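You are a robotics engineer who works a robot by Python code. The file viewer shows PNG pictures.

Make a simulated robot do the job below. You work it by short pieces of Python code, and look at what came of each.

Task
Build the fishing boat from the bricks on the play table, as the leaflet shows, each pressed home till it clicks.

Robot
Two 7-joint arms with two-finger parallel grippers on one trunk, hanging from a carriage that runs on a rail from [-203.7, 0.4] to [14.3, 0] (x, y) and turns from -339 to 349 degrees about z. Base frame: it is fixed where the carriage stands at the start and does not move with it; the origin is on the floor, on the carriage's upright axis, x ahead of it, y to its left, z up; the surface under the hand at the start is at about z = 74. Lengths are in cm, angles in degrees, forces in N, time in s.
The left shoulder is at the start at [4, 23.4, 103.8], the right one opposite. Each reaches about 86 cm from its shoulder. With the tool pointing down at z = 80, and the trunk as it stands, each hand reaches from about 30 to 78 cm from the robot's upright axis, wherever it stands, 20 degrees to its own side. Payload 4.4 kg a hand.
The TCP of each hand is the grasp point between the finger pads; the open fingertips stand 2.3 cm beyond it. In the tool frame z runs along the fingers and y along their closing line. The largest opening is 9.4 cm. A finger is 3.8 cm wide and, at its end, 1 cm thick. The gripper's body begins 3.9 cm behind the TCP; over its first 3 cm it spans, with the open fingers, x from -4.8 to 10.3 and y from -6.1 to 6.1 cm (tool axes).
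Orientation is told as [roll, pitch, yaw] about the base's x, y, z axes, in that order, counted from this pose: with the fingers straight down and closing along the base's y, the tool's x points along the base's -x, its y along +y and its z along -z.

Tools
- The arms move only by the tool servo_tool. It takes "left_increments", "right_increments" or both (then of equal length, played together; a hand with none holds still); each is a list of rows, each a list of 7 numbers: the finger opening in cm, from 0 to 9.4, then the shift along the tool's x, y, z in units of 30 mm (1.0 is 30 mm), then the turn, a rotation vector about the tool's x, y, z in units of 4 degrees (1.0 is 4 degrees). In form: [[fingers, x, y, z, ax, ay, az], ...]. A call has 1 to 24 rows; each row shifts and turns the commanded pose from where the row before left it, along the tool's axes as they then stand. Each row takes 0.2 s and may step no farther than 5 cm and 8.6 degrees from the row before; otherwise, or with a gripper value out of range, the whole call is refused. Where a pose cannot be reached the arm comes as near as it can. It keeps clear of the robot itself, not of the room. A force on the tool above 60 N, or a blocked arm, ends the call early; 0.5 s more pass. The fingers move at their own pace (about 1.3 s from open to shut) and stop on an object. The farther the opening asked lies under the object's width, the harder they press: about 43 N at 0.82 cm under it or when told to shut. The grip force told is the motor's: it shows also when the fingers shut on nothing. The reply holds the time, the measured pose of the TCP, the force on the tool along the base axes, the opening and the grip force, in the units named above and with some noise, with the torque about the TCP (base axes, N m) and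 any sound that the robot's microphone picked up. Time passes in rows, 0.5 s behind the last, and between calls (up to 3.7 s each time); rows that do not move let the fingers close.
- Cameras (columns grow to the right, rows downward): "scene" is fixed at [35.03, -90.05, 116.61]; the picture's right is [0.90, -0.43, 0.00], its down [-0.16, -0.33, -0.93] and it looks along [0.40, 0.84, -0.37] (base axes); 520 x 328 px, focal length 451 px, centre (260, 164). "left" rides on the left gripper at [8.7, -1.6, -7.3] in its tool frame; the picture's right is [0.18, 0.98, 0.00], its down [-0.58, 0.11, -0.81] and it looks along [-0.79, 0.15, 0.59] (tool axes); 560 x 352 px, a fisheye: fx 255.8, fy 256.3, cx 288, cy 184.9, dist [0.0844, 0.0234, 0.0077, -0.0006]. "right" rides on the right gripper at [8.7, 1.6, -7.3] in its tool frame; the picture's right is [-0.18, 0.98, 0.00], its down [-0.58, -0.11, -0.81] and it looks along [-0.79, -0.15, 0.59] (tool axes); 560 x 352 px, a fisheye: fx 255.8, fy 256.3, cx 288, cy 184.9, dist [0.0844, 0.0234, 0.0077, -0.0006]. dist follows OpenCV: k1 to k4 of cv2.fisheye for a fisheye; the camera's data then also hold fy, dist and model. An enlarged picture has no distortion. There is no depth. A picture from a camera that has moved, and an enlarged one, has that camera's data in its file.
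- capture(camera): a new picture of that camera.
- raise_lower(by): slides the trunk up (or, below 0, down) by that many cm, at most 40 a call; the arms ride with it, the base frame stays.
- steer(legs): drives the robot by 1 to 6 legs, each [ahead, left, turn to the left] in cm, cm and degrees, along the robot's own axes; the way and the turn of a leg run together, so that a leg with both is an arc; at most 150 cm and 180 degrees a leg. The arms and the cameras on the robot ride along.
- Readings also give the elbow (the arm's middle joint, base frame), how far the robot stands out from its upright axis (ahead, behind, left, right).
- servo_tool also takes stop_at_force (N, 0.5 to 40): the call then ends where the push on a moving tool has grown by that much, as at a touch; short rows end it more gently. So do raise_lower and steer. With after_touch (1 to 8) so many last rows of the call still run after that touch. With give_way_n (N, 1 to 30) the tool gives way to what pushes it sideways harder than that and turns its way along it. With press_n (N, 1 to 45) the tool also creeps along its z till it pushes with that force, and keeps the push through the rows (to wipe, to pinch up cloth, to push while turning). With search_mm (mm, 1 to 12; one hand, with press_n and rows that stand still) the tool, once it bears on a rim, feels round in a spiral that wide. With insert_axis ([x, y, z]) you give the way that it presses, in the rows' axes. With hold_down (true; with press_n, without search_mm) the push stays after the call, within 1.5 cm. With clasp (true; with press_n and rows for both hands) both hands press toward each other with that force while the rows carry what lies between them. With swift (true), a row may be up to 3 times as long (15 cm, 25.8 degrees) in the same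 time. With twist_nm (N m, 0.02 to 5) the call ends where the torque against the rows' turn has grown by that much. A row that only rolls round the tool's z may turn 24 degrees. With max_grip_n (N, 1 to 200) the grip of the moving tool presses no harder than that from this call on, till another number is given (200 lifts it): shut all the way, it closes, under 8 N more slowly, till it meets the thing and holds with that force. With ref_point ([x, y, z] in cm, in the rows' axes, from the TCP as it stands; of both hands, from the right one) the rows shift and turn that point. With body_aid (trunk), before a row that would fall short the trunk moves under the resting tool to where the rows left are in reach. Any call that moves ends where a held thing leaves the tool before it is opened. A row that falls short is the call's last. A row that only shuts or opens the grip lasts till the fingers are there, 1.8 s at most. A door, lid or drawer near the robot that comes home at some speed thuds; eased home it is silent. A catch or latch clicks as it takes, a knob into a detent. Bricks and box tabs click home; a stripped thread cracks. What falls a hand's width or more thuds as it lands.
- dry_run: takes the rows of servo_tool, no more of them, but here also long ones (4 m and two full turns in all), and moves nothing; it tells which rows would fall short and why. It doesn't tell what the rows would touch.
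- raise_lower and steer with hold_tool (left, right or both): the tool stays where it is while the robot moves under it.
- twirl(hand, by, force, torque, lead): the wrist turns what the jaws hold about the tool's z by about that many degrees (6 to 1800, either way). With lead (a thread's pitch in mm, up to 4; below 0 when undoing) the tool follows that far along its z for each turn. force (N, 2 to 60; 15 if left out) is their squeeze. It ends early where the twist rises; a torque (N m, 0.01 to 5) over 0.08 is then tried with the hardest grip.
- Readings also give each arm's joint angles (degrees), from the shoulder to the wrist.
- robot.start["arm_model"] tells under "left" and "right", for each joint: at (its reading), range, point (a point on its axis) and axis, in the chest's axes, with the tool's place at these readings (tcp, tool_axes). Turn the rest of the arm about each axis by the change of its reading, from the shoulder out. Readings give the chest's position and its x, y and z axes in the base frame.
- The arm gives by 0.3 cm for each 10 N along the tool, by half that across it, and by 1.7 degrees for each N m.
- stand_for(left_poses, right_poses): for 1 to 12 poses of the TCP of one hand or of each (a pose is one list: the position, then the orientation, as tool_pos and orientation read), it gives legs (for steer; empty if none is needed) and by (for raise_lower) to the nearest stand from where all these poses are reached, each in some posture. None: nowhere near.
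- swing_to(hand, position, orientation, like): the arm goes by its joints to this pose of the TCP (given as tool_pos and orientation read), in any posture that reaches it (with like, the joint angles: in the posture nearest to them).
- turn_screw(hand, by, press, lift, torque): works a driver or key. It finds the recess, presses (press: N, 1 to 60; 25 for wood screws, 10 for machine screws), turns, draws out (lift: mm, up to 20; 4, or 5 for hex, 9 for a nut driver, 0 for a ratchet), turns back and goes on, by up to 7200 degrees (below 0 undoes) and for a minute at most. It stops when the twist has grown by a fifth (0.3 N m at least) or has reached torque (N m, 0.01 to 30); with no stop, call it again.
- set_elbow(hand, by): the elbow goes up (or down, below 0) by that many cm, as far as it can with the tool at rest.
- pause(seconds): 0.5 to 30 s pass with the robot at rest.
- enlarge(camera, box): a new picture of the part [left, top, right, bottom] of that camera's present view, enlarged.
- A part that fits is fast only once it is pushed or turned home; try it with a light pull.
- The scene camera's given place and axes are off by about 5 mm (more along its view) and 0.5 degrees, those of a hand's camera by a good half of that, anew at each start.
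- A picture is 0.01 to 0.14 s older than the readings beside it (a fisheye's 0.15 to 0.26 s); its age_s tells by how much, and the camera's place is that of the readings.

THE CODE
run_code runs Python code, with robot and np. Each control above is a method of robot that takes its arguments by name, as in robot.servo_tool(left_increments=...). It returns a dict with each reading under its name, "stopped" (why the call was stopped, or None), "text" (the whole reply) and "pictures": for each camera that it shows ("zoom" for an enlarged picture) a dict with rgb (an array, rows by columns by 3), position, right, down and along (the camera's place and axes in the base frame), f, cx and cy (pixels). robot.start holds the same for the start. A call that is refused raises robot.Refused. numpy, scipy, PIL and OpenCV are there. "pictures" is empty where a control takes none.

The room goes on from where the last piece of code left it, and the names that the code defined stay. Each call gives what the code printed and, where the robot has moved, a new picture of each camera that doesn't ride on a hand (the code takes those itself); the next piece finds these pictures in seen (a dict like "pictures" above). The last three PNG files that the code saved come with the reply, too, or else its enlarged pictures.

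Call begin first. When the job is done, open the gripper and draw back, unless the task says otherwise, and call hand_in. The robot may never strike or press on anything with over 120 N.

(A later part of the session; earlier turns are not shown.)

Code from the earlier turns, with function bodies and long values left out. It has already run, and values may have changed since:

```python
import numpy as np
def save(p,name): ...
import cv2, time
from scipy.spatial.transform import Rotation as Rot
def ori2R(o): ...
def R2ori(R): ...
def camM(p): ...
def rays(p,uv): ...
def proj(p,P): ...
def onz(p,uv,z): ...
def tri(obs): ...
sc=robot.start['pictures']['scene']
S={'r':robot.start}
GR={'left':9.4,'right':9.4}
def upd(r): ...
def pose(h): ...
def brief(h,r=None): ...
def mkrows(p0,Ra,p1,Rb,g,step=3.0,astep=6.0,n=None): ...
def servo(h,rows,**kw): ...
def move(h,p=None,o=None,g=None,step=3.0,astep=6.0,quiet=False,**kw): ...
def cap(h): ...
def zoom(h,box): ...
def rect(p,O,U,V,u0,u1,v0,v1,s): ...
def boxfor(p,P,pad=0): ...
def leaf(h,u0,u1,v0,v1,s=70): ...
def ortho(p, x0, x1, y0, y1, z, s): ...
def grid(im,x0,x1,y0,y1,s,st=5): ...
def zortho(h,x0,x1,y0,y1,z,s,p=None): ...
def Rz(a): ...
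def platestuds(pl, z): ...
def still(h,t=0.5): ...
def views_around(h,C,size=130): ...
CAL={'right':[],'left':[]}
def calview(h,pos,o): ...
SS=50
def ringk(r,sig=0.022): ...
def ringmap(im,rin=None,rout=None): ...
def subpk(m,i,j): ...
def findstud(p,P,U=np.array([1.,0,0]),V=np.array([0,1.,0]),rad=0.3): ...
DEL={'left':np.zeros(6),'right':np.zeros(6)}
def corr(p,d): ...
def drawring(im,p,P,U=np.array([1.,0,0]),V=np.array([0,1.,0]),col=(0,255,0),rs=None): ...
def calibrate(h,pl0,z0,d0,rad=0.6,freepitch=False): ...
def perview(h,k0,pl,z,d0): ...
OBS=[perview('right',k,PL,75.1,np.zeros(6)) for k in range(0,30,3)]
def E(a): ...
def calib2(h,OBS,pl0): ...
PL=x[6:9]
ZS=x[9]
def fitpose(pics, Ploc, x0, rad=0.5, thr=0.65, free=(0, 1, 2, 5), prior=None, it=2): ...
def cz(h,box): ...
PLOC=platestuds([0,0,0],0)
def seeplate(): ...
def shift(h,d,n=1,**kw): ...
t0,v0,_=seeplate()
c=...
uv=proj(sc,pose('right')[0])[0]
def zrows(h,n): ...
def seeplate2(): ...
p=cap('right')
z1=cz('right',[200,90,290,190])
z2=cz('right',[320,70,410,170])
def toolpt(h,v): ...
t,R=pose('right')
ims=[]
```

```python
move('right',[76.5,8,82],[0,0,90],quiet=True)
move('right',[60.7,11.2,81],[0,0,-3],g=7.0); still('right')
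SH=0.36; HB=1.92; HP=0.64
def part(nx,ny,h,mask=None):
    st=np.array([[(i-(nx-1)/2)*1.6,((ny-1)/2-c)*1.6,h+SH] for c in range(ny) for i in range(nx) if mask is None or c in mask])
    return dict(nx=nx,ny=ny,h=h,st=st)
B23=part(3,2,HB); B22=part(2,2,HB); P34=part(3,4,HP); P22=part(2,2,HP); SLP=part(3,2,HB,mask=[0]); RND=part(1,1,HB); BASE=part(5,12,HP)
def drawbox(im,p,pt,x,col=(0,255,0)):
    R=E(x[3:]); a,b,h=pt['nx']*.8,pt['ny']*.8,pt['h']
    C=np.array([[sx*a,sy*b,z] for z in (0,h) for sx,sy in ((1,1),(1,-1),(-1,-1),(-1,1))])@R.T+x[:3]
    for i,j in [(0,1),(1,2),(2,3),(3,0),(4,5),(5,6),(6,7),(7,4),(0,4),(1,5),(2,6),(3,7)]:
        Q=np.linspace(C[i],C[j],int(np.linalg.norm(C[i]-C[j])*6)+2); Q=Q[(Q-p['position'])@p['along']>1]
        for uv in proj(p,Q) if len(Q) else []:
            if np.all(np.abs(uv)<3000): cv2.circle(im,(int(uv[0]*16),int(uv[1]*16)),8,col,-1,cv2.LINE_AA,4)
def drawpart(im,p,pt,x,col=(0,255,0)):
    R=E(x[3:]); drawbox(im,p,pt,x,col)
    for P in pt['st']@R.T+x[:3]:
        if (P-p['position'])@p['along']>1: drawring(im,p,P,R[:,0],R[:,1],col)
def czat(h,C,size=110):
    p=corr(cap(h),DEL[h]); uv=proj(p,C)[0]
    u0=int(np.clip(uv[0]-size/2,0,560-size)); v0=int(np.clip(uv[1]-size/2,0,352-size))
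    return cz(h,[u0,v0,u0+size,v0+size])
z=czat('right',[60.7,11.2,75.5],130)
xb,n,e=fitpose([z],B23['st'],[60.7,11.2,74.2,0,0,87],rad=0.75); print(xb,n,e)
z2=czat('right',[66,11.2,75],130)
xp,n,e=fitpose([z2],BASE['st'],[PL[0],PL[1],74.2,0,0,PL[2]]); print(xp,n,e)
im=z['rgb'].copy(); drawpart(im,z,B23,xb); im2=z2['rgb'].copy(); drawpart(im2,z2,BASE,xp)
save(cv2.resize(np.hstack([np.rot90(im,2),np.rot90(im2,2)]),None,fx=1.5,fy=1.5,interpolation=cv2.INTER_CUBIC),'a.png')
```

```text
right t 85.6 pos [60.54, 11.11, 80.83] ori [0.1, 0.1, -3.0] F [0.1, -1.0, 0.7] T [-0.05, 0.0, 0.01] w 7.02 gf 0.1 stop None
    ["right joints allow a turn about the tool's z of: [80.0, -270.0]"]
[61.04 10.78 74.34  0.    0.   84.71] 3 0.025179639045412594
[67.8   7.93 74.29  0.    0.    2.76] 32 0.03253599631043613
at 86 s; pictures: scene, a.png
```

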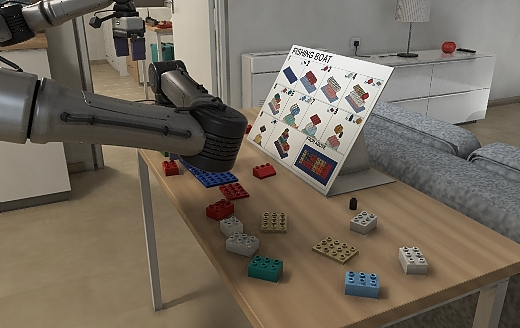

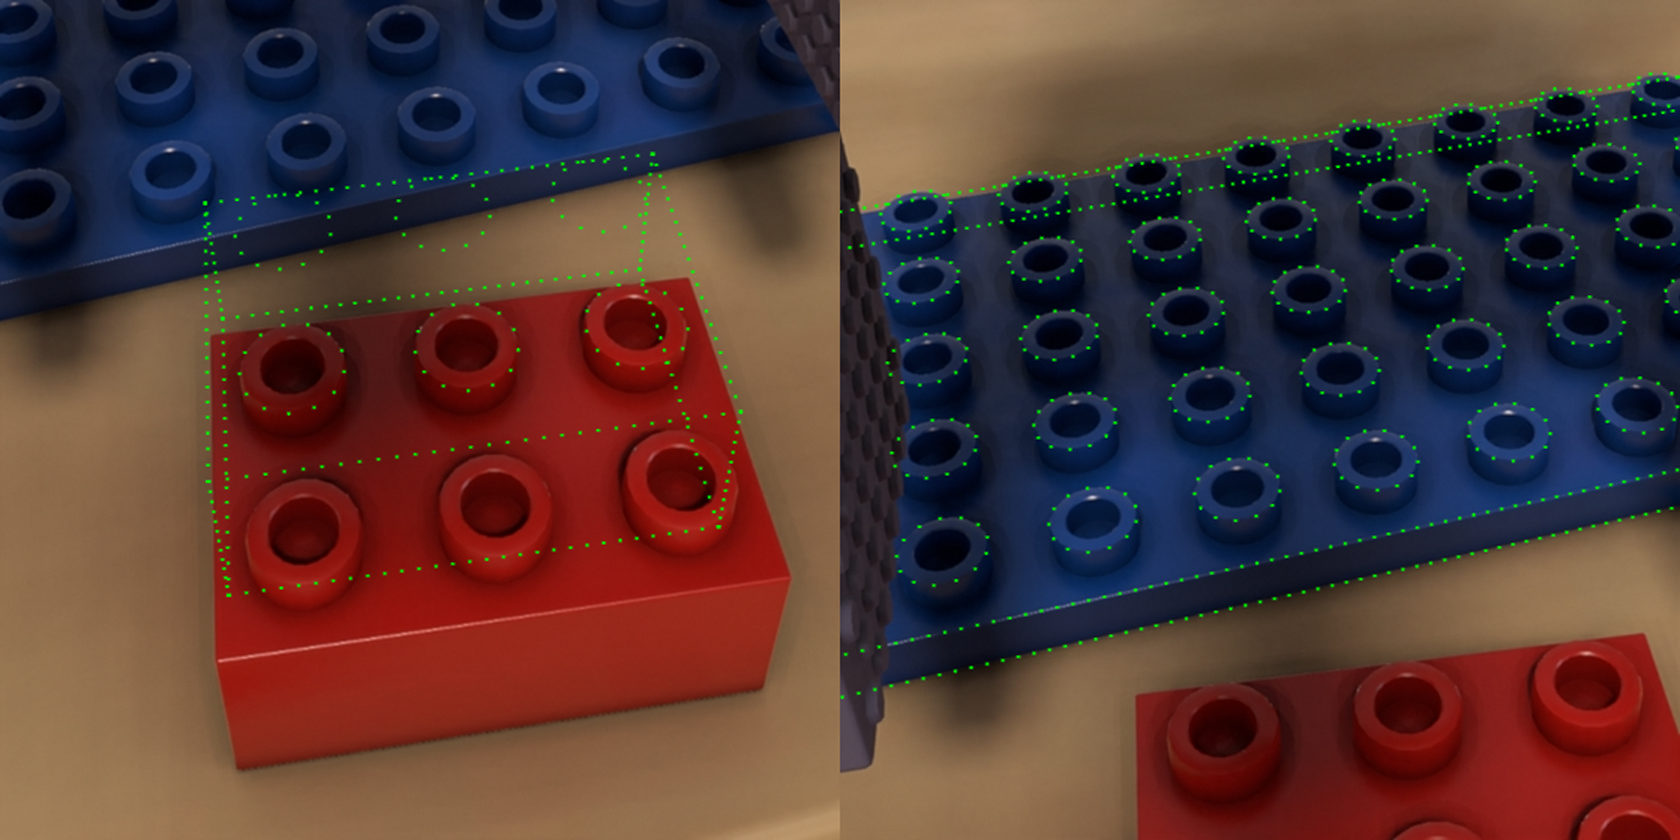

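```python
from scipy.ndimage import map_coordinates
def tooldir_in_cam(h):
    p=cap(h); t,R=pose(h); return camM(p)@R
DEL['right'][:3]+=0.28*tooldir_in_cam('right')[:,2]
ZT=74.0
def gsearch(p,pt,x0,rng=2.5,arng=20):
    x0=np.array(x0,float); zt=x0[2]+pt['h']+SH
    hw=rng+np.abs(pt['st'][:,:2]).max()*1.42+0.9
    O=np.array([x0[0],x0[1],zt]); im=rect(p,O,np.array([1.,0,0]),np.array([0,1.,0]),-hw,hw,-hw,hw,SS)
    m=ringmap(im); m=cv2.dilate(m,np.ones((5,5),np.uint8)); best=(-9,)
    g=np.arange(-rng,rng+1e-6,0.04); dx,dy=np.meshgrid(g,g)
    for a in np.arange(x0[5]-arng,x0[5]+arng+.1,1.5):
        Q=pt['st']@Rz(a).T; s=0
        for q in Q: s=s+m[np.round((dy+q[1]+hw)*SS).astype(int),np.round((dx+q[0]+hw)*SS).astype(int)]
        i=np.unravel_index(s.argmax(),s.shape)
        if s[i]>best[0]: best=(s[i],dx[i],dy[i],a)
    return np.array([x0[0]+best[1],x0[1]+best[2],x0[2],0,0,best[3]]),best[0]/len(Q)
def locate(h,pt,xy,yaw,rng=2.5,arng=20,size=150,name='a.png'):
    z=czat(h,[xy[0],xy[1],ZT+pt['h']],size)
    x,s=gsearch(z,pt,[xy[0],xy[1],ZT,0,0,yaw],rng,arng)
    x,n,e=fitpose([z],pt['st'],x,rad=0.25,free=(0,1,2,5) if len(pt['st'])>1 else (0,1),prior=[9,9,0.15,9,9,90])
    im=z['rgb'].copy(); drawpart(im,z,pt,x); 
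    if name: save(np.rot90(im,2),name)
    print('located',x,'score %.2f n %d/%d rms %.2f'%(s,n,len(pt['st']),e)); return x
xb=locate('right',B23,[60,11],85)
```

```text
located [59.45 10.92 74.05  0.    0.   84.74] score 0.81 n 6/6 rms 0.02
at 86 s; pictures: a.png
```

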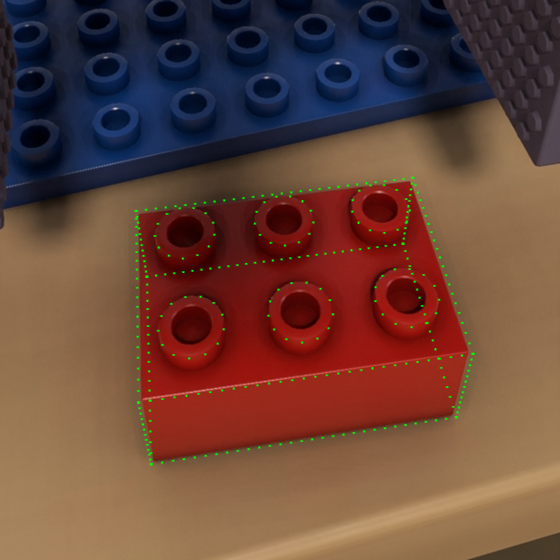

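```python
ZTOUCH={'right':76.24,'left':76.24}
def goto(h,pos,o,tol=0.13,tries=4,**kw):
    for i in range(tries):
        r=move(h,pos,o,quiet=True,**kw)
        if r['stopped']: brief(h); raise RuntimeError('stopped')
        if 'out of reach' in r['text']: brief(h); raise RuntimeError('reach')
        still(h); t,R=pose(h)
        Rt=ori2R(o) if np.ndim(o)==1 else o
        if np.linalg.norm(t-pos)<tol and np.degrees(Rot.from_matrix(R.T@Rt).magnitude())<0.45: break
def x2T(x):
    T=np.eye(4); T[:3,:3]=E(x[3:]); T[:3,3]=x[:3]; return T
def T2x(T): return np.r_[T[:3,3],Rot.from_matrix(T[:3,:3]).as_euler('xyz',degrees=True)]
def toolT(h):
    t,R=pose(h); T=np.eye(4); T[:3,:3]=R; T[:3,3]=t; return T
HELD={}
def wrap(a): return (a+180)%360-180
def descend_on(h,pt,xb,tyaw,offx=0.0,tip=0.7,gap=1.6):
    # offx: where the part's middle is to lie along tool x
    w=pt['nx']*1.6; GR[h]=min(9.4,w+gap)
    def tgt(xb,z):
        ty=tyaw+((xb[5]+90-tyaw+45)%90-45 if pt is not RND else 0)
        R=ori2R([0,0,ty]); p=np.array([xb[0],xb[1],z])-R[:,0]*offx; return p,[0,0,ty]
    p,o=tgt(xb,ZTOUCH[h]+pt['h']+SH+0.7); goto(h,p,o,tol=0.2)
    xb=locate(h,pt,xb[:2],xb[5],rng=0.6,arng=3,size=130,name=None)
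    p,o=tgt(xb,ZTOUCH[h]+max(tip,0.45)); r=move(h,p,o,quiet=True,step=0.8,stop_at_force=6)
    if r['stopped']: brief(h); raise RuntimeError('touched on the way down')
    still(h)
    for i in range(5):
        xb=locate(h,pt,xb[:2],xb[5],rng=0.5,arng=3,size=130,name='a.png')
        p,o=tgt(xb,xb[2]-ZT+ZTOUCH[h]+max(tip,0.45)); t,R=pose(h); e=R.T@(p-t); ea=wrap(o[2]-R2ori(R)[2])
        print('  err in tool',e,'yaw %.1f'%ea)
        if abs(e[0])<0.1 and abs(e[1])<0.16 and abs(e[2])<0.14 and abs(ea)<1: break
        move(h,p,o,quiet=True); still(h)
    return xb
def inhand(h,pt,xguess,name='b.png',rad=0.45):
    z=czat(h,x2T(xguess)[:3,:3]@[0,0,pt['h']]+xguess[:3],120 if pt['ny']<4 else 150)
    x,n,e=fitpose([z],pt['st'],xguess,rad=rad,free=range(6),prior=[1,1,1,3,3,5],it=3)
    im=z['rgb'].copy(); drawpart(im,z,pt,x); 
    if name: save(np.rot90(im,2),name)
    T=np.linalg.inv(toolT(h))@x2T(x); HELD[h]=(pt,T)
    print('in hand: pos in tool',T[:3,3],'world',x,'n',n,'rms %.2f'%e); return x
def grip(h,pt,xb,lift=4,under=1.2):
    GR[h]=max(0,pt['nx']*1.6-under); servo(h,zrows(h,1)); servo(h,zrows(h,3)); brief(h)
    T=np.linalg.inv(toolT(h))@x2T(xb); T[1,3]=0
    t,R=pose(h); move(h,t+[0,0,lift],R,step=1.5,quiet=True); still(h); brief(h)
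    return inhand(h,pt,T2x(toolT(h)@T))
xb=descend_on('right',B23,xb,-5)
```

```text
located [59.35 10.76 73.97  0.    0.   84.66] score 0.75 n 6/6 rms 0.05
located [59.32 10.81 73.92  0.    0.   84.83] score 0.74 n 6/6 rms 0.02
  err in tool [0.1  0.04 0.02] yaw 0.1
at 92 s; pictures: scene, a.png
```

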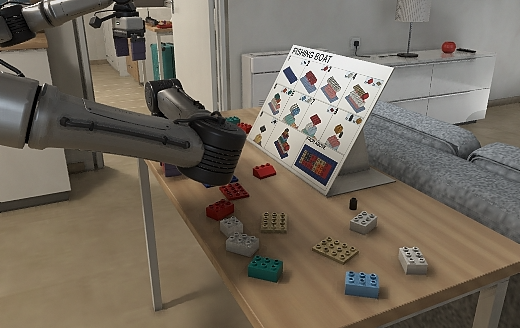

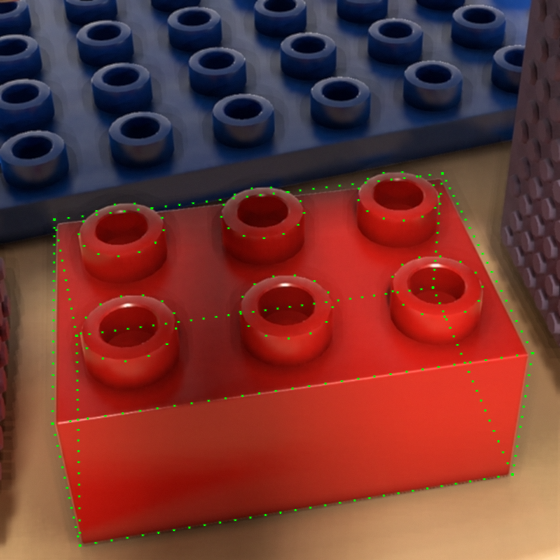

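```python
x=grip('right',B23,xb); print(S['r']['right_elbow'])
```

```text
right t 94.1 pos [59.48, 10.81, 76.91] ori [0.1, 0.1, -5.4] F [0.6, 0.2, 0.1] T [0.01, 0.05, 0.0] w 4.59 gf 42.1 stop None
    ["right joints allow a turn about the tool's z of: [80.0, -270.0]"]
right t 95.6 pos [59.51, 10.79, 80.91] ori [0.1, 0.1, -5.4] F [-0.3, 0.5, -0.1] T [0.0, 0.0, 0.0] w 4.59 gf 42.7 stop None
in hand: pos in tool [-0.02 -0.09  2.87] world [59.52 10.71 78.04  0.35 -0.05 84.93] n 6 rms 0.02
[59.6, -21.88, 92.55]
at 96 s; pictures: scene, b.png
```

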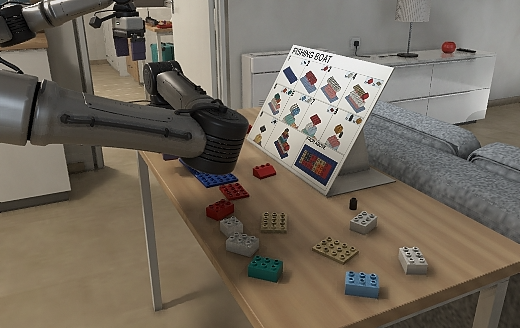

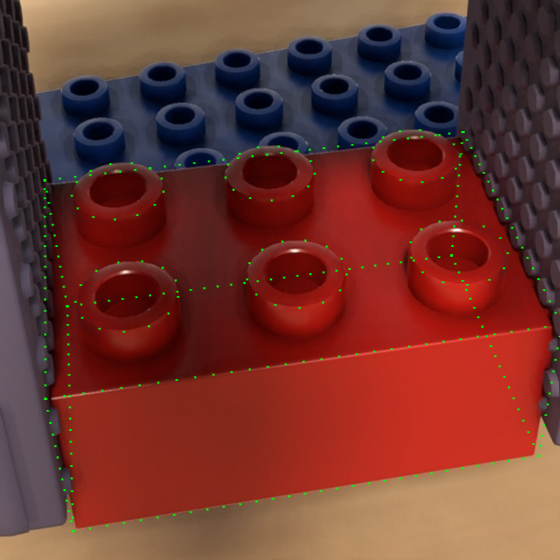

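```python
DEL['right'][:3]+=0.09*tooldir_in_cam('right')[:,1]
HELD['right'][1][1,3]+=0.09
r=upd(robot.set_elbow(hand='right',by=8)); brief('right'); print(r['right_elbow'],r['right_joint angles'])
MODEL=[(BASE,np.zeros(3))]
def slot(pt,c0,i0,zb): return np.array([(i0+(pt['nx']-1)/2-2)*1.6,(5.5-(c0+(pt['ny']-1)/2))*1.6,zb])
XM=np.array([67.66,7.8,74.0,0,0,2.73])
def rayhits(o,P,lo,hi):
    d=P-o; d=np.where(np.abs(d)<1e-9,1e-9,d)
    t1=(lo-o)/d; t2=(hi-o)/d
    tn=np.minimum(t1,t2).max(1); tf=np.maximum(t1,t2).min(1)
    return (tn<tf)&(tn<0.995)&(tf>0)
def visstuds(h,q,xm,model=None):
    model=model or MODEL
    TM=x2T(xm); Ti=np.linalg.inv(TM); o=(Ti@np.r_[q['position'],1])[:3]
    P=np.vstack([pt['st']+c for pt,c in model]); ok=np.ones(len(P),bool)
    ring=np.array([[0,0,0.02],[.55,0,.02],[-.55,0,.02],[0,.55,.02],[0,-.55,.02]])
    for dv in ring:
        Q=P+dv
        for pt,c in model:
            a=np.array([pt['nx']*.8,pt['ny']*.8,0]); 
            ok&=~rayhits(o,Q,c-a,c+a+[0,0,pt['h']])
        Tt=np.linalg.inv(toolT(h))@TM; Qt=Q@Tt[:3,:3].T+Tt[:3,3]; ot=Tt[:3,:3]@o+Tt[:3,3]
        w=S['r'][h+'_gripper_width']/2
        for lo,hi in (([-2,w-.1,-4],[2,w+1.6,2.4]),([-2,-w-1.6,-4],[2,-w+.1,2.4]),([-5,-7,-7],[3,7,-3.6])):
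            ok&=~rayhits(ot,Qt,np.array(lo),np.array(hi))
        if HELD.get(h):
            pt,T=HELD[h]; Tb=np.linalg.inv(T)@Tt; a=np.array([pt['nx']*.8+.05,pt['ny']*.8+.05,0])
            ok&=~rayhits(Tb[:3,:3]@o+Tb[:3,3],Q@Tb[:3,:3].T+Tb[:3,3],-a,a+[0,0,pt['h']+SH])
    d=o-P; el=np.degrees(np.arcsin(d[:,2]/np.linalg.norm(d,axis=1)))
    return P[ok&(el>27)]
BOXES={'right':[[235,0,385,150],[150,0,270,120],[350,0,470,120]],'left':[[195,0,345,150],[110,0,230,120],[310,0,430,120]]}
def seemodel(h,rad=0.4,nb=1,free=(0,1,2,3,4,5),name='c.png',verbose=True):
    global XM
    pics=[cz(h,b) for b in BOXES[h][:nb]]
    P=visstuds(h,pics[0],XM)
    x0=XM.copy(); x0[3:5]=0
    x,n,e=fitpose(pics,P,x0,rad=rad,free=free,prior=[9,9,9,0.25,0.25,9],thr=0.62)
    if verbose: print('model',x,'n',n,'rms %.2f'%e)
    if n<4 or e>0.2: print('BAD FIT',x,n,e); ok=False
    else: XM=x; ok=True
    if name:
        ims=[]
        for q in pics:
            im=q['rgb'].copy(); R=E(XM[3:])
            for Q in P@R.T+XM[:3]: drawring(im,q,Q)
            if HELD.get(h): drawpart(im,q,HELD[h][0],T2x(toolT(h)@HELD[h][1]),(255,255,0))
            ims.append(np.rot90(im,2))
        save(np.hstack(ims),name)
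    if not ok: raise RuntimeError('model fit')
    return pics
def relerr(h,c):
    # held part's bottom middle in the model frame, minus slot; and its tilt / yaw
    T=np.linalg.inv(x2T(XM))@toolT(h)@HELD[h][1]; x=T2x(T); x[:3]-=c; return x
def toolfor(h,c,dz):
    Tb=x2T(np.r_[c+[0,0,dz],0,0,0]); xm=XM.copy()
    T=x2T(xm)@Tb@np.linalg.inv(HELD[h][1]); return T[:3,3],T[:3,:3]
c=slot(B23,2,1,HP)
p,R=toolfor('right',c,2.5); print(p,R2ori(R))
move('right',p+[0,0,1],R); move('right',p,R); still('right'); seemodel('right',nb=3); print(relerr('right',c))
```

```text
right t 96.8 pos [59.49, 10.76, 80.92] ori [0.1, 0.1, -5.4] F [0.5, -0.1, 0.6] T [0.02, -0.02, 0.0] w 4.59 gf 43.2 stop None
[61.03, -21.69, 101.16] [87.2, 19.8, -96.6, 102.7, 85.9, -83.1, 103.7]
[67.42 12.63 80.01] [  0.05  -0.25 -87.6 ]
right t 100.1 pos [67.35, 12.68, 80.96] ori [-0.2, -0.4, -87.4] F [-0.4, 0.7, 0.2] T [-0.02, 0.02, -0.03] w 4.59 gf 42.8 stop None
    ["right joints allow a turn about the tool's z of: [0.0, -340.0]"]
right t 100.7 pos [67.35, 12.74, 80.12] ori [0.4, -0.1, -87.4] F [0.9, -0.1, -0.9] T [-0.01, -0.03, 0.02] w 4.59 gf 43.0 stop None
    ["right joints allow a turn about the tool's z of: [0.0, -340.0]"]
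model [67.77  7.85 74.07 -0.3  -0.12  2.76] n 19 rms 0.04
[-0.16  0.06  2.55  0.35 -0.14  0.16]
at 101 s; pictures: scene, c.png
```

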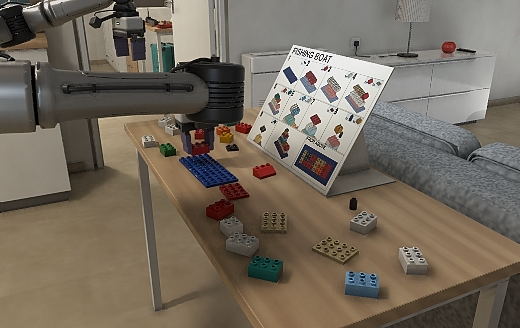

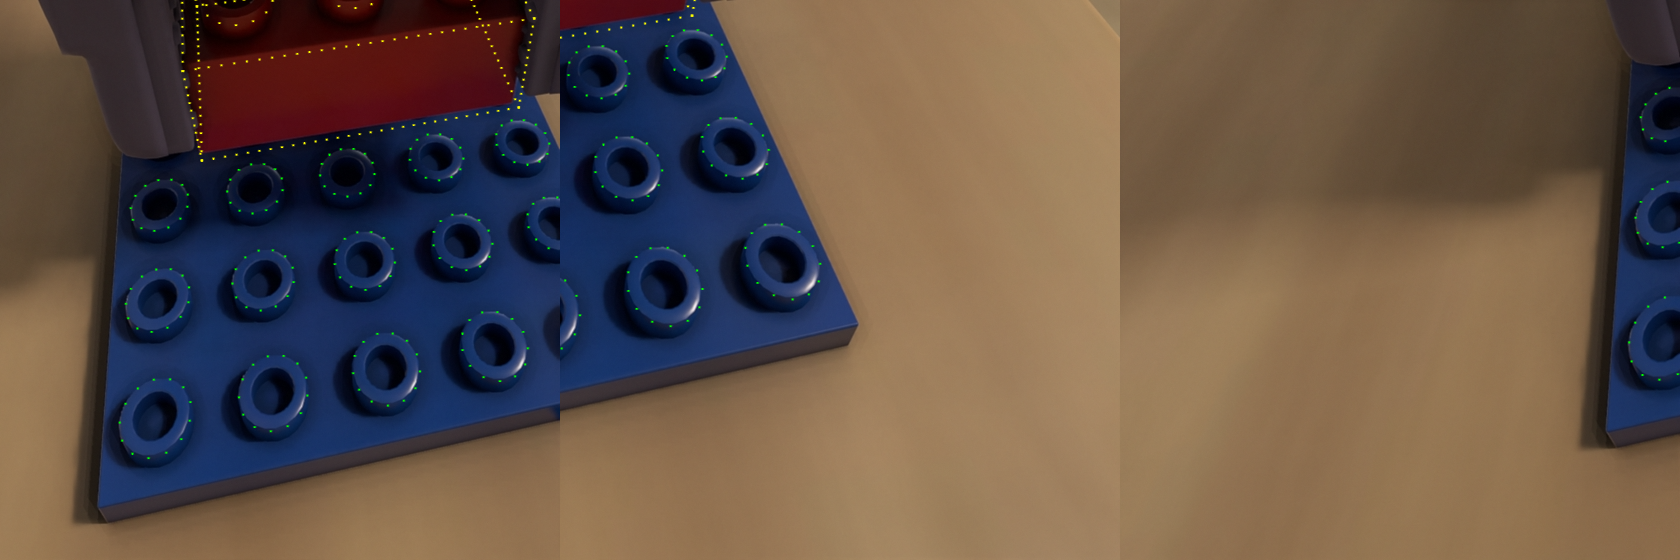

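```python
FL=np.diag([-1.,-1,1,1])
def setside(h,sgn):
    # sgn=+1: tool yaw = part yaw + 90
    pt,T=HELD[h]
    if T[1,0]*sgn>0: HELD[h]=(pt,T@FL)
setside('right',+1)
t,_=pose('right'); move('right',t+[0,0,2],[0,0,0],quiet=True)
p,R=toolfor('right',c,2.5); print(p,R2ori(R))
move('right',p+[0,0,1],R); move('right',p,R); still('right')
inhand('right',B23,T2x(toolT('right')@HELD['right'][1]))
BOXES={'right':[[215,0,400,185],[150,0,270,120],[350,0,470,120]],'left':[[176,0,361,185],[110,0,230,120],[310,0,430,120]]}
seemodel('right',nb=1); print(relerr('right',c))
```

```text
[67.53 12.64 80.05] [-0.07  0.05 92.44]
right t 108.1 pos [67.32, 12.65, 81.31] ori [-0.1, 0.0, 92.7] F [0.0, 0.0, 0.5] T [0.02, -0.04, 0.03] w 4.59 gf 43.2 stop None
    ["right joints allow a turn about the tool's z of: [180.0, -160.0]"]
right t 108.6 pos [67.52, 12.69, 79.88] ori [-0.1, 0.0, 92.6] F [-0.3, 0.0, -0.9] T [0.02, -0.03, -0.01] w 4.59 gf 43.1 stop None
    ["right joints allow a turn about the tool's z of: [180.0, -160.0]"]
in hand: pos in tool [0.   0.08 2.97] world [67.47 12.65 76.94  0.14 -0.01  2.65] n 6 rms 0.01
model [67.61  7.78 73.94  0.   -0.16  2.54] n 13 rms 0.05
[0.08 0.07 2.36 0.13 0.15 0.11]
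at 109 s; pictures: scene, b.png, c.png
```

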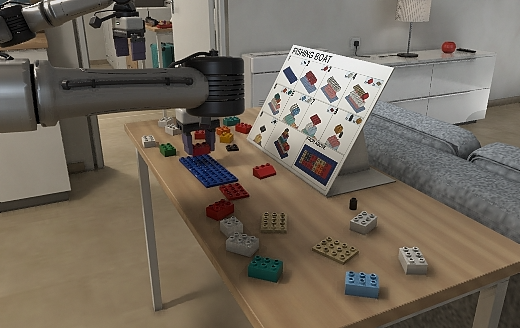

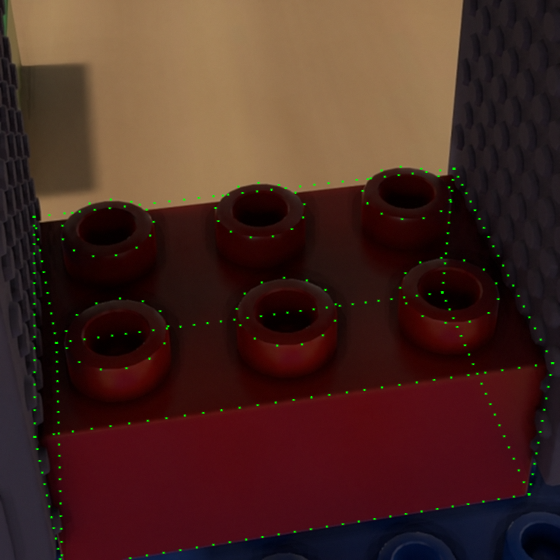

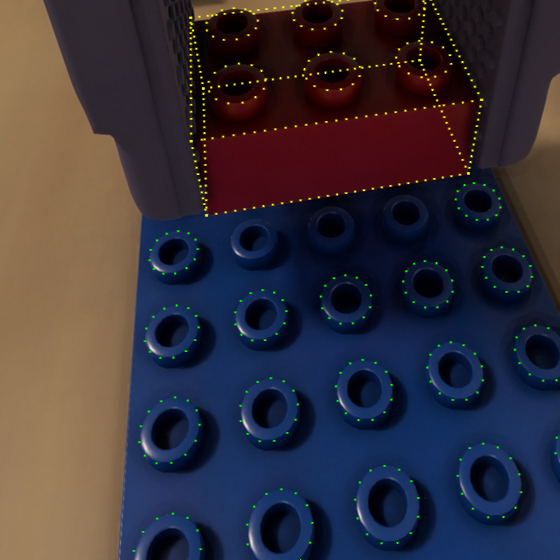

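```python
np.set_printoptions(precision=3)
for p in CAL['right'][::3]:
    t,R=p['tool']; print(R.T@(p['position']-t), R.T@p['along'], R.T@p['right'])
p=cap('right'); t,R=pose('right'); print(R.T@(p['position']-t), R.T@p['along'], R.T@p['right'])
np.set_printoptions(precision=2)
```

```text
[ 8.824  1.588 -7.374] [-0.791 -0.149  0.593] [-0.185  0.983  0.001]
[ 8.712  1.8   -7.46 ] [-0.793 -0.146  0.591] [-0.183  0.983 -0.003]
[ 8.661  1.684 -7.407] [-0.793 -0.149  0.591] [-0.185  0.983 -0.001]
[ 8.651  1.748 -7.403] [-0.791 -0.147  0.593] [-0.183  0.983  0.001]
[ 8.846  1.709 -7.37 ] [-0.791 -0.147  0.594] [-0.185  0.983 -0.002]
[ 8.661  1.623 -7.317] [-0.793 -0.149  0.591] [-0.183  0.983  0.002]
[ 8.804  1.653 -7.491] [-0.793 -0.15   0.591] [-0.185  0.983  0.002]
[ 8.875  1.784 -7.374] [-0.792 -0.148  0.592] [-0.184  0.983 -0.   ]
[ 8.911  1.758 -7.492] [-0.793 -0.15   0.59 ] [-0.185  0.983  0.001]
[ 8.692  1.628 -7.323] [-0.794 -0.149  0.59 ] [-0.185  0.983 -0.   ]
[ 8.834  1.64  -7.303] [-0.793 -0.15   0.591] [-0.186  0.982 -0.   ]
at 109 s; pictures: none, as the robot has not moved
```

```python
def meanmount(pics):
    ps=[p['tool'][1].T@(p['position']-p['tool'][0]) for p in pics]
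    M=np.mean([camM(p)@p['tool'][1] for p in pics],0); U_,_,Vt=np.linalg.svd(M)
    return np.mean(ps,0),U_@Vt
MOUNT={'right':meanmount(CAL['right'][::3])}; print(MOUNT)
def rigid(p,h,tool=None):
    t,R=tool or pose(h); q=dict(p); q['position']=t+R@MOUNT[h][0]
    q['right'],q['down'],q['along']=MOUNT[h][1]@R.T; q['tool']=(t,R); return q
CAL['right']=[rigid(p,'right',p['tool']) for p in CAL['right']]
x=calib2('right',OBS,[67.7,7.8,2.7,75.5])
```

```text
{'right': (array([ 8.76,  1.7 , -7.4 ]), array([[-0.18,  0.98, -0.  ],
       [-0.58, -0.11, -0.81],
       [-0.79, -0.15,  0.59]]))}
[-0.35 -0.23  0.36 -0.12 -0.17 -0.04 67.71  7.84  2.85 75.13] 
sd [0.05 0.17 0.13 0.04 0.19 0.15 0.04 0.04 0.24 0.21]
[[-0.08  0.07  0.04  0.03 -0.    0.  ]
 [ 0.04  0.04 -0.04 -0.04 -0.03 -0.06]
 [ 0.01 -0.07 -0.02  0.01 -0.01  0.  ]
 [ 0.04 -0.02  0.04  0.09  0.06 -0.02]
 [ 0.   -0.15  0.02 -0.02 -0.09  0.06]
 [-0.08  0.    0.04  0.07 -0.01 -0.05]
 [ 0.08  0.01 -0.03  0.09 -0.02  0.  ]
 [ 0.01  0.07 -0.    0.02 -0.   -0.01]
 [ 0.09  0.05 -0.1  -0.03  0.01  0.08]
 [-0.11 -0.01  0.07 -0.04  0.02 -0.03]]
at 109 s; pictures: none, as the robot has not moved
```

```python
DEL['right']=x[:6].copy()
DEL['right'][:3]+=0.15*(MOUNT['right'][1]@[0,0,1.])
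def cz(h,box): return corr(rigid(zoom(h,box),h),DEL[h])
def ccap(h): return corr(rigid(cap(h),h),DEL[h])
def czat(h,C,size=110):
    p=ccap(h); uv=proj(p,C)[0]
    u0=int(np.clip(uv[0]-size/2,0,560-size)); v0=int(np.clip(uv[1]-size/2,0,352-size))
    return cz(h,[u0,v0,u0+size,v0+size])
inhand('right',B23,T2x(toolT('right')@HELD['right'][1]))
seemodel('right'); e0=relerr('right',c); cc=np.zeros(3)
np.set_printoptions(precision=3)
for d in [(0.1,0,0),(0.1,0,0),(-0.1,0,0),(-0.1,0,0),(0,0.1,0),(0,0.1,0),(0,-0.05,0),(0,-0.05,0),(0,-0.1,0),(0,0,-1),(0,0,1),(0,0,0)]:
    shift('right',d); still('right'); cc+=d; seemodel('right',verbose=False,name=None); print('cmd',cc,'vis',relerr('right',c)-e0)
np.set_printoptions(precision=2)
inhand('right',B23,T2x(toolT('right')@HELD['right'][1]))
```

```text
in hand: pos in tool [-0.09  0.04  2.84] world [67.5  12.74 77.07  0.08 -0.03  2.92] n 6 rms 0.02
model [67.66  7.88 74.07 -0.03 -0.17  2.8 ] n 16 rms 0.05
cmd [0.1 0.  0. ] vis [ 0.092 -0.055  0.121  0.036  0.077  0.001]
cmd [0.2 0.  0. ] vis [ 0.226 -0.007  0.107 -0.003  0.014 -0.016]
cmd [0.1 0.  0. ] vis [ 0.085 -0.053  0.006 -0.017  0.062  0.001]
cmd [0. 0. 0.] vis [-0.01  -0.005 -0.007 -0.046  0.041  0.005]
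cmd [0.  0.1 0. ] vis [ 0.029  0.09  -0.017 -0.042  0.007 -0.017]
cmd [0.  0.2 0. ] vis [-0.012  0.23   0.085 -0.039  0.022 -0.018]
cmd [0.   0.15 0.  ] vis [-0.012  0.231  0.08  -0.051  0.021 -0.023]
cmd [0.  0.1 0. ] vis [ 0.03   0.089 -0.034 -0.034  0.004 -0.041]
cmd [0. 0. 0.] vis [-0.015 -0.005  0.085  0.027  0.055 -0.011]
cmd [ 0.  0. -1.] vis [ 0.043 -0.021 -0.969 -0.071  0.02   0.013]
cmd [0. 0. 0.] vis [ 0.006 -0.011  0.131 -0.052  0.05  -0.02 ]
cmd [0. 0. 0.] vis [ 0.014 -0.005  0.113 -0.049  0.007 -0.025]
in hand: pos in tool [-0.09  0.04  2.85] world [67.57 12.69 77.06  0.05 -0.03  2.91] n 6 rms 0.02
at 121 s; pictures: scene, c.png, b.png
```

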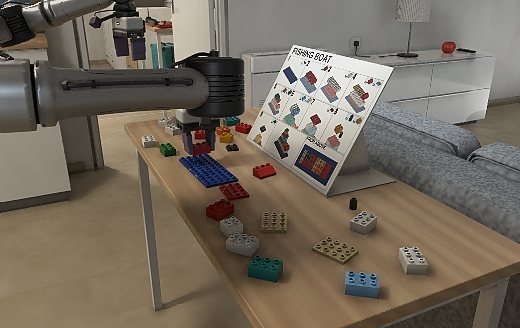

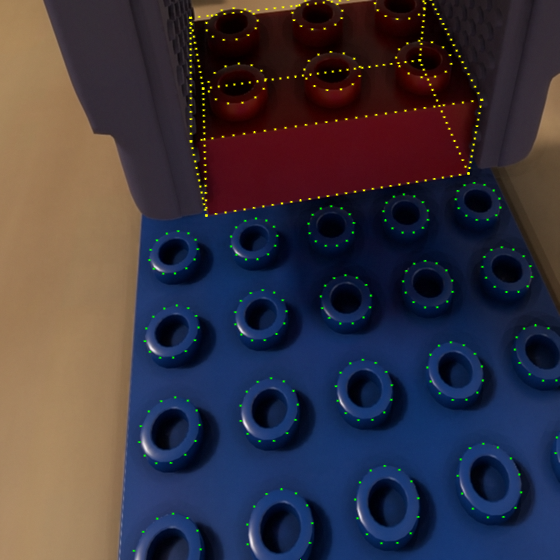

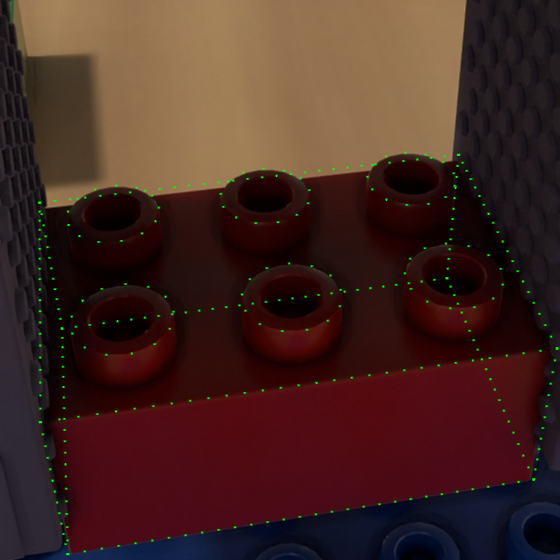

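```python
def align(h,c,dz,tol=0.035,tries=8,nb=1,bias=(0,0)):
    for i in range(tries):
        seemodel(h,verbose=False,nb=nb); e=relerr(h,c); print('  rel',e)
        if np.hypot(e[0]-bias[0],e[1]-bias[1])<tol and abs(e[2]-dz)<0.14 and abs(e[5])<0.3 and np.abs(e[3:5]).max()<0.6: return e
        p,R=toolfor(h,c+[bias[0],bias[1],0],dz); t,R1=pose(h)
        if np.linalg.norm(p-t)<0.1: p=p+[0,0,0.08*np.sign(p[2]-t[2])]
        far=np.linalg.norm(p-t)>0.5
        r=move(h,p,R,quiet=True,step=1.0,**({'stop_at_force':5} if far else {}))
        if r['stopped']: brief(h); raise RuntimeError('touched')
        still(h)
    seemodel(h,verbose=False,nb=nb); e=relerr(h,c); print('  rel (last)',e); return e
def remeasure(h,name='b.png'):
    return inhand(h,HELD[h][0],T2x(toolT(h)@HELD[h][1]),name=name)
def press(h,c,F,n=8,nb=1,**kw):
    r=servo(h,zrows(h,n),press_n=F,**kw); brief(h)
    if HELD[h][0] is not RND: remeasure(h)
    seemodel(h,nb=nb); e=relerr(h,c); print('  after %g N rel'%F,e); return r,e
align('right',c,0.66)
r,e=press('right',c,5,n=10)
```

```text
rel [0.1  0.06 2.47 0.02 0.14 0.08]
  rel [ 0.04 -0.07  0.67 -0.1   0.18 -0.37]
  rel [-0.08 -0.    0.53 -0.14  0.16  0.14]
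  rel [ 0.04  0.06  0.67  0.39 -0.05  0.14]
  rel [-0.   -0.04  0.67 -0.34 -0.29 -0.36]
  rel [-0.06  0.11  0.46 -0.01  0.17  0.15]
  rel [ 0.02 -0.02  0.7   0.35 -0.09  0.14]
right t 129.6 pos [67.61, 12.42, 77.88] ori [-0.3, -0.4, 92.6] F [-1.7, -1.3, 5.6] T [-0.03, 0.03, -0.04] w 4.59 gf 42.4 stop None
    ["right joints allow a turn about the tool's z of: [180.0, -160.0]"]
in hand: pos in tool [-0.09  0.04  2.84] world [67.58 12.53 75.04  0.46 -0.16  2.9 ] n 6 rms 0.04
model [67.81  7.7  74.08  0.16 -0.17  2.73] n 11 rms 0.04
  after 5 N rel [-0.    0.04  0.3   0.3   0.01  0.16]
at 130 s; pictures: scene, b.png, c.png
```

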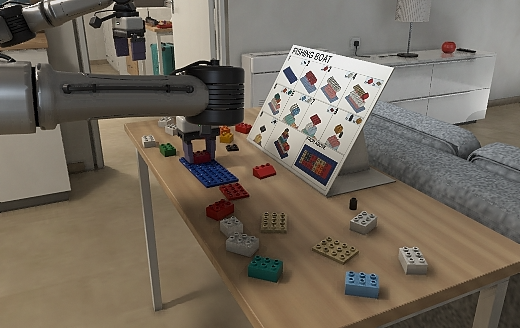

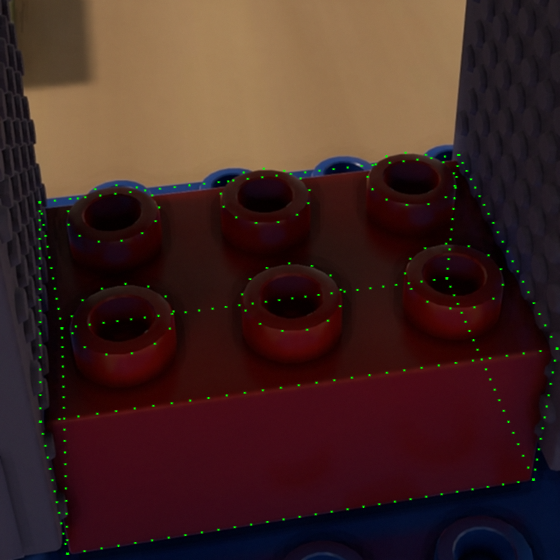

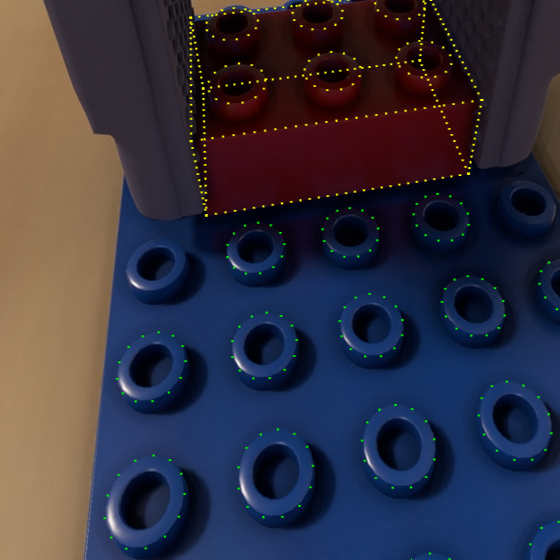

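```python
r,e=press('right',c,20,n=10)
```

```text
right t 131.8 pos [67.63, 12.59, 77.52] ori [0.1, -0.3, 92.6] F [-5.6, -4.0, 21.1] T [-0.19, 0.28, 0.02] w 4.59 gf 43.3 stop None
    ["right joints allow a turn about the tool's z of: [180.0, -160.0]", 'heard: click']
in hand: pos in tool [-0.09  0.04  2.84] world [67.58 12.69 74.68  0.37  0.05  2.84] n 6 rms 0.03
model [67.81  7.86 74.04  0.07  0.05  2.73] n 12 rms 0.04
  after 20 N rel [ 0.01  0.04 -0.    0.3  -0.01  0.12]
at 132 s; pictures: scene, b.png, c.png
```

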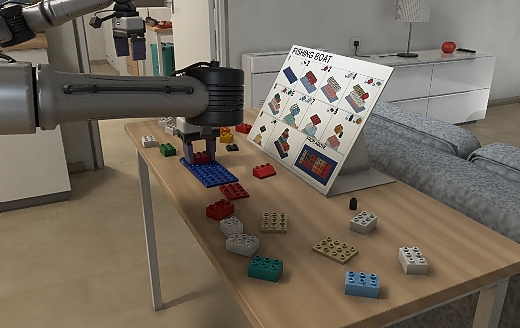

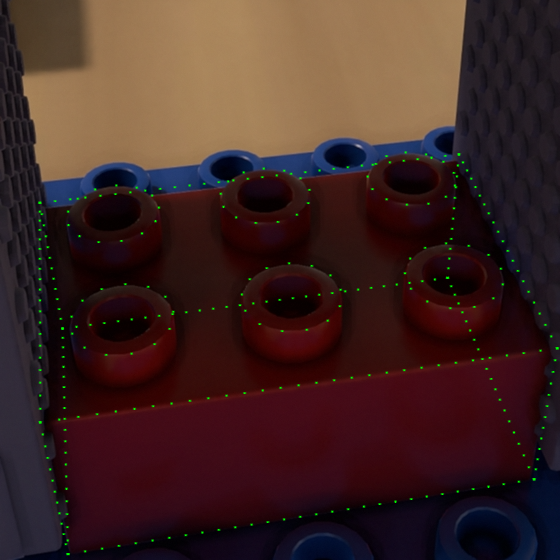

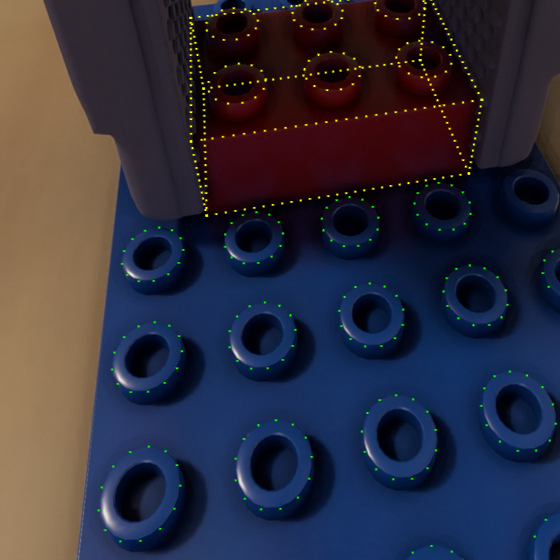

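```python
def release(h,c,gap=1.4,up=4):
    pt=HELD[h][0]
    r=servo(h,zrows(h,6),press_n=1.5); print('eased',r[h+'_ft_force'])
    GR[h]=pt['nx']*1.6+gap; r=servo(h,zrows(h,1)); r=servo(h,zrows(h,2)); brief(h)
    HELD[h]=None; MODEL.append((pt,c))
    t,R=pose(h); move(h,t+[0,0,up],R,step=1.5,quiet=True); still(h); brief(h)
def checkpart(h,k=-1,name='c.png'):
    global XM
    pt,c=MODEL[k]; z=cz(h,BOXES[h][0]); z2=czat(h,(x2T(XM)@np.r_[c+[0,0,pt['h']],1])[:3],130)
    allv=visstuds(h,z,XM); mine=np.array([np.abs(pt['st']+c-P).sum(1).min()<1e-6 for P in allv])
    x0=XM.copy(); x0[3:5]=0
    x,n,e=fitpose([z,z2],allv[~mine],x0,rad=0.45,free=range(6),prior=[9,9,9,.25,.25,9],thr=0.62)
    if n>=4 and e<0.2: XM=x
    xg=T2x(x2T(XM)@x2T(np.r_[c,0,0,0]))
    xb,n2,e2=fitpose([z2],pt['st'],xg,rad=0.4,free=(0,1,2,5) if len(pt['st'])>1 else (2,),thr=0.55)
    if xb is not None:
        d=T2x(np.linalg.inv(x2T(xg))@x2T(xb)); print('model',XM,n,'%.2f'%e,' part off by',d,n2,'%.2f'%e2)
    im=z2['rgb'].copy(); drawpart(im,z2,pt,xg); save(np.hstack([np.rot90(z['rgb'],2),np.rot90(im,2)]),name)
still('right'); brief('right')
release('right',c); checkpart('right')
```

```text
right t 132.3 pos [67.63, 12.59, 77.52] ori [0.1, -0.3, 92.6] F [-4.7, -3.3, 20.6] T [-0.17, 0.29, 0.02] w 4.59 gf 43.0 stop None
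eased [-1.1, 0.2, 2.5]
right t 135.0 pos [67.6, 12.41, 77.47] ori [-0.2, -0.3, 92.5] F [0.2, 0.5, -0.3] T [-0.01, -0.03, 0.0] w 6.24 gf 0.0 stop None
    ["right joints allow a turn about the tool's z of: [180.0, -160.0]"]
right t 136.5 pos [67.58, 12.52, 81.33] ori [-0.2, -0.3, 92.5] F [0.1, -0.1, -0.3] T [-0.01, -0.04, 0.0] w 6.24 gf 0.1 stop None
model [67.78  7.8  73.96  0.03  0.05  2.78] 24 0.06  part off by [ 0.01  0.01 -0.   -0.    0.    0.15] 6 0.04
at 136 s; pictures: scene, c.png
```

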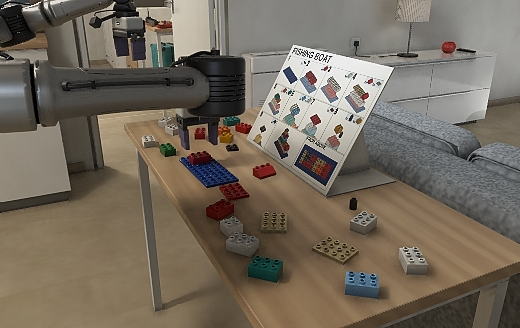

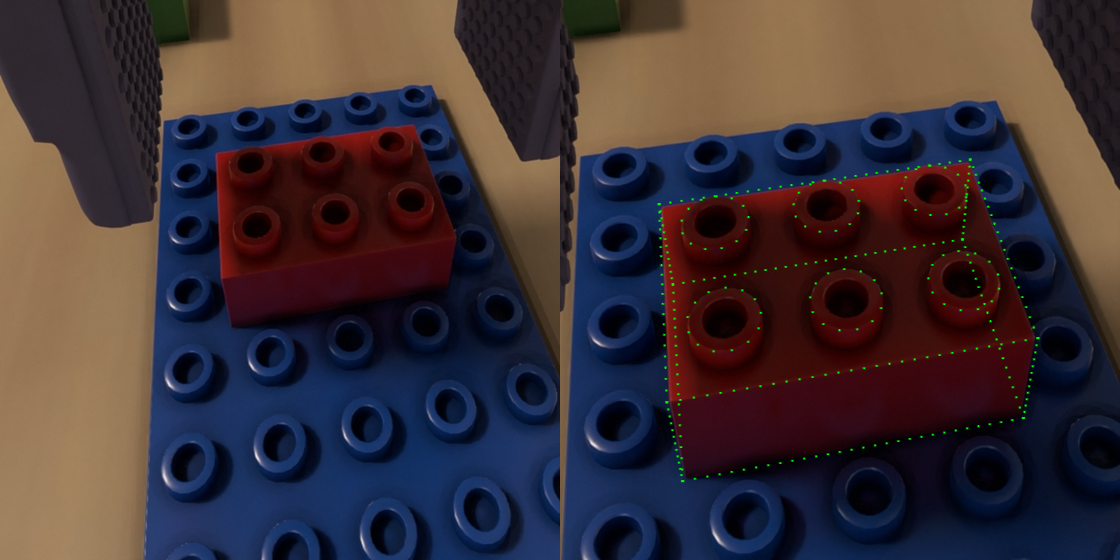

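```python
def travel(h,xy,yaw,z=81.0,zsafe=None):
    t,R=pose(h); top=max(c[2]+pt['h'] for pt,c in MODEL)+SH
    zs=zsafe or max(ZT+top+2.3+1.0+2.5,82)
    if t[2]<zs-0.3: move(h,[t[0],t[1],zs],R,quiet=True,step=2)
    y0=R2ori(R)[2]
    lo=-100 if h=='right' else -250
    y0=(y0-lo)%360+lo; y1=(yaw-lo)%360+lo
    n=int(np.ceil(abs(y1-y0)/120+1e-6)); t=pose(h)[0]; zz=max(zs,z)
    for k in range(1,n+1):
        p=t+(np.array([xy[0],xy[1],zz])-t)*k/n
        r=move(h,p,[0,0,y0+(y1-y0)*k/n],quiet=True)
        if r['stopped'] or 'out of reach' in r['text']: brief(h); raise RuntimeError('travel')
    if z<zz-0.2:
        r=move(h,[xy[0],xy[1],z],[0,0,yaw],quiet=True,step=2)
        if r['stopped'] or 'out of reach' in r['text']: brief(h); raise RuntimeError('travel')
    still(h); print('at',S['r'][h+'_tool_pos'],S['r'][h+'_orientation'],'elbow',S['r'][h+'_elbow'])
travel('right',[62.3,-14.5],115)
xb=locate('right',B23,[62.3,-14.5],25)
```

```text
at [62.27, -14.62, 81.15] [-0.2, 0.1, 115.0] elbow [52.62, -45.26, 101.92]
located [ 62.6  -14.65  74.08   0.     0.    25.16] score 0.82 n 6/6 rms 0.03
at 141 s; pictures: scene, a.png
```

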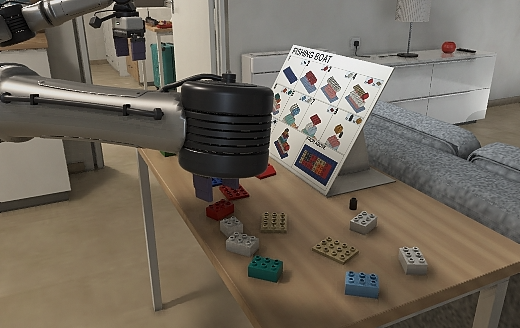

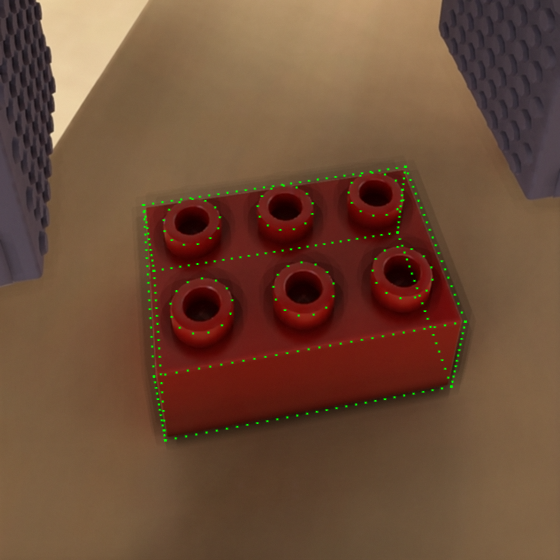

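```python
def align(h,c,dz,tol=0.035,tries=7,nb=1,bias=(0,0),rot=True):
    for i in range(tries+1):
        seemodel(h,verbose=False,nb=nb); e=relerr(h,c); print('  rel',e)
        needrot=rot and i<3 and (abs(e[5])>0.4 or np.abs(e[3:5]).max()>0.55)
        if (np.hypot(e[0]-bias[0],e[1]-bias[1])<tol and abs(e[2]-dz)<0.16 and not needrot) or i==tries: return e
        t,R1=pose(h)
        if needrot: p,R=toolfor(h,c+[bias[0],bias[1],0],dz)
        else: p,R=t+E(XM[3:])@(np.array([bias[0],bias[1],dz])-e[:3]),R1
        if np.linalg.norm(p-t)<0.1: p=p+[0,0,0.08*np.sign(p[2]-t[2])]
        far=np.linalg.norm(p-t)>0.5
        r=move(h,p,R,quiet=True,step=1.0,**({'stop_at_force':5} if far else {}))
        if r['stopped']: brief(h); raise RuntimeError('touched')
        still(h)
def bring(h,c,away=(0,0),sgn=None,hover=3.0,nb=1,bias=(0,0),dz=0.66):
    sgn=sgn or (1 if h=='right' else -1)
    if HELD[h][0] is not SLP: setside(h,sgn)
    aw=np.array(away,float)*0.22
    p,R=toolfor(h,c+[aw[0],aw[1],0],hover); o=R2ori(R); print('hover',p,o)
    travel(h,p[:2],o[2],z=p[2])
    if HELD[h][0] is not RND: remeasure(h)
    align(h,c,hover,tol=0.12,tries=3,nb=nb,bias=aw)
    if np.any(aw): align(h,c,dz,tol=0.2,tries=2,nb=nb,bias=aw,rot=False)
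    return align(h,c,dz,nb=nb,bias=bias,rot=not np.any(aw))
xb=descend_on('right',B23,xb,115,offx=-0.42)
x=grip('right',B23,xb)
c=slot(B23,4,1,HP); bring('right',c,away=(0,-1),bias=(0,0.01))
```

```text
located [ 62.61 -14.67  74.13   0.     0.    25.06] score 0.82 n 6/6 rms 0.01
located [ 62.47 -14.67  74.09   0.     0.    25.04] score 0.77 n 6/6 rms 0.04
  err in tool [ 0.01  0.03 -0.16] yaw 0.0
located [ 62.5  -14.64  74.04   0.     0.    25.02] score 0.76 n 6/6 rms 0.04
  err in tool [ 0.09 -0.03  0.06] yaw 0.0
right t 147.9 pos [62.6, -14.96, 77.04] ori [-0.1, 0.2, 114.9] F [-1.1, 0.3, 0.4] T [0.0, 0.01, -0.01] w 4.65 gf 43.0 stop None
    ["right joints allow a turn about the tool's z of: [210.0, -130.0]"]
right t 149.4 pos [62.6, -14.94, 80.94] ori [0.0, 0.2, 115.0] F [-0.6, 0.1, -0.5] T [0.01, 0.01, -0.01] w 4.65 gf 43.3 stop None
in hand: pos in tool [-0.35  0.05  2.99] world [ 62.41 -14.65  77.95  -0.03   0.2   25.35] n 6 rms 0.02
hover [67.77  8.83 80.59] [-0.15  0.14 92.43]
at [67.92, 8.77, 80.6] [-0.2, 0.0, 92.4] elbow [61.02, -23.37, 100.6]
in hand: pos in tool [-0.34  0.05  2.99] world [67.87  9.11 77.61  0.1   0.05  2.78] n 6 rms 0.02
  rel [ 0.16 -0.31  2.98  0.25  0.31  0.16]
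  rel [-0.01 -0.22  2.97  0.28  0.26  0.1 ]
  rel [-0.01 -0.22  2.97  0.27  0.24  0.1 ]
  rel [-0.06 -0.17  0.63  0.11  0.27  0.14]
  rel [-0.06 -0.16  0.63  0.09  0.27  0.15]
  rel [ 0.01 -0.05  0.73  0.11  0.18  0.12]
  rel [0.05 0.04 0.51 0.06 0.3  0.17]
  rel [-0.09 -0.01  0.72  0.08  0.3   0.16]
  rel [0.04 0.04 0.61 0.03 0.25 0.17]
  rel [0.05 0.04 0.71 0.06 0.26 0.15]
  rel [ 0.01 -0.05  0.6   0.06  0.26  0.14]
  rel [-0.01 -0.04  0.81  0.14  0.33  0.18]
at 164 s; pictures: scene, a.png, b.png, c.png
```

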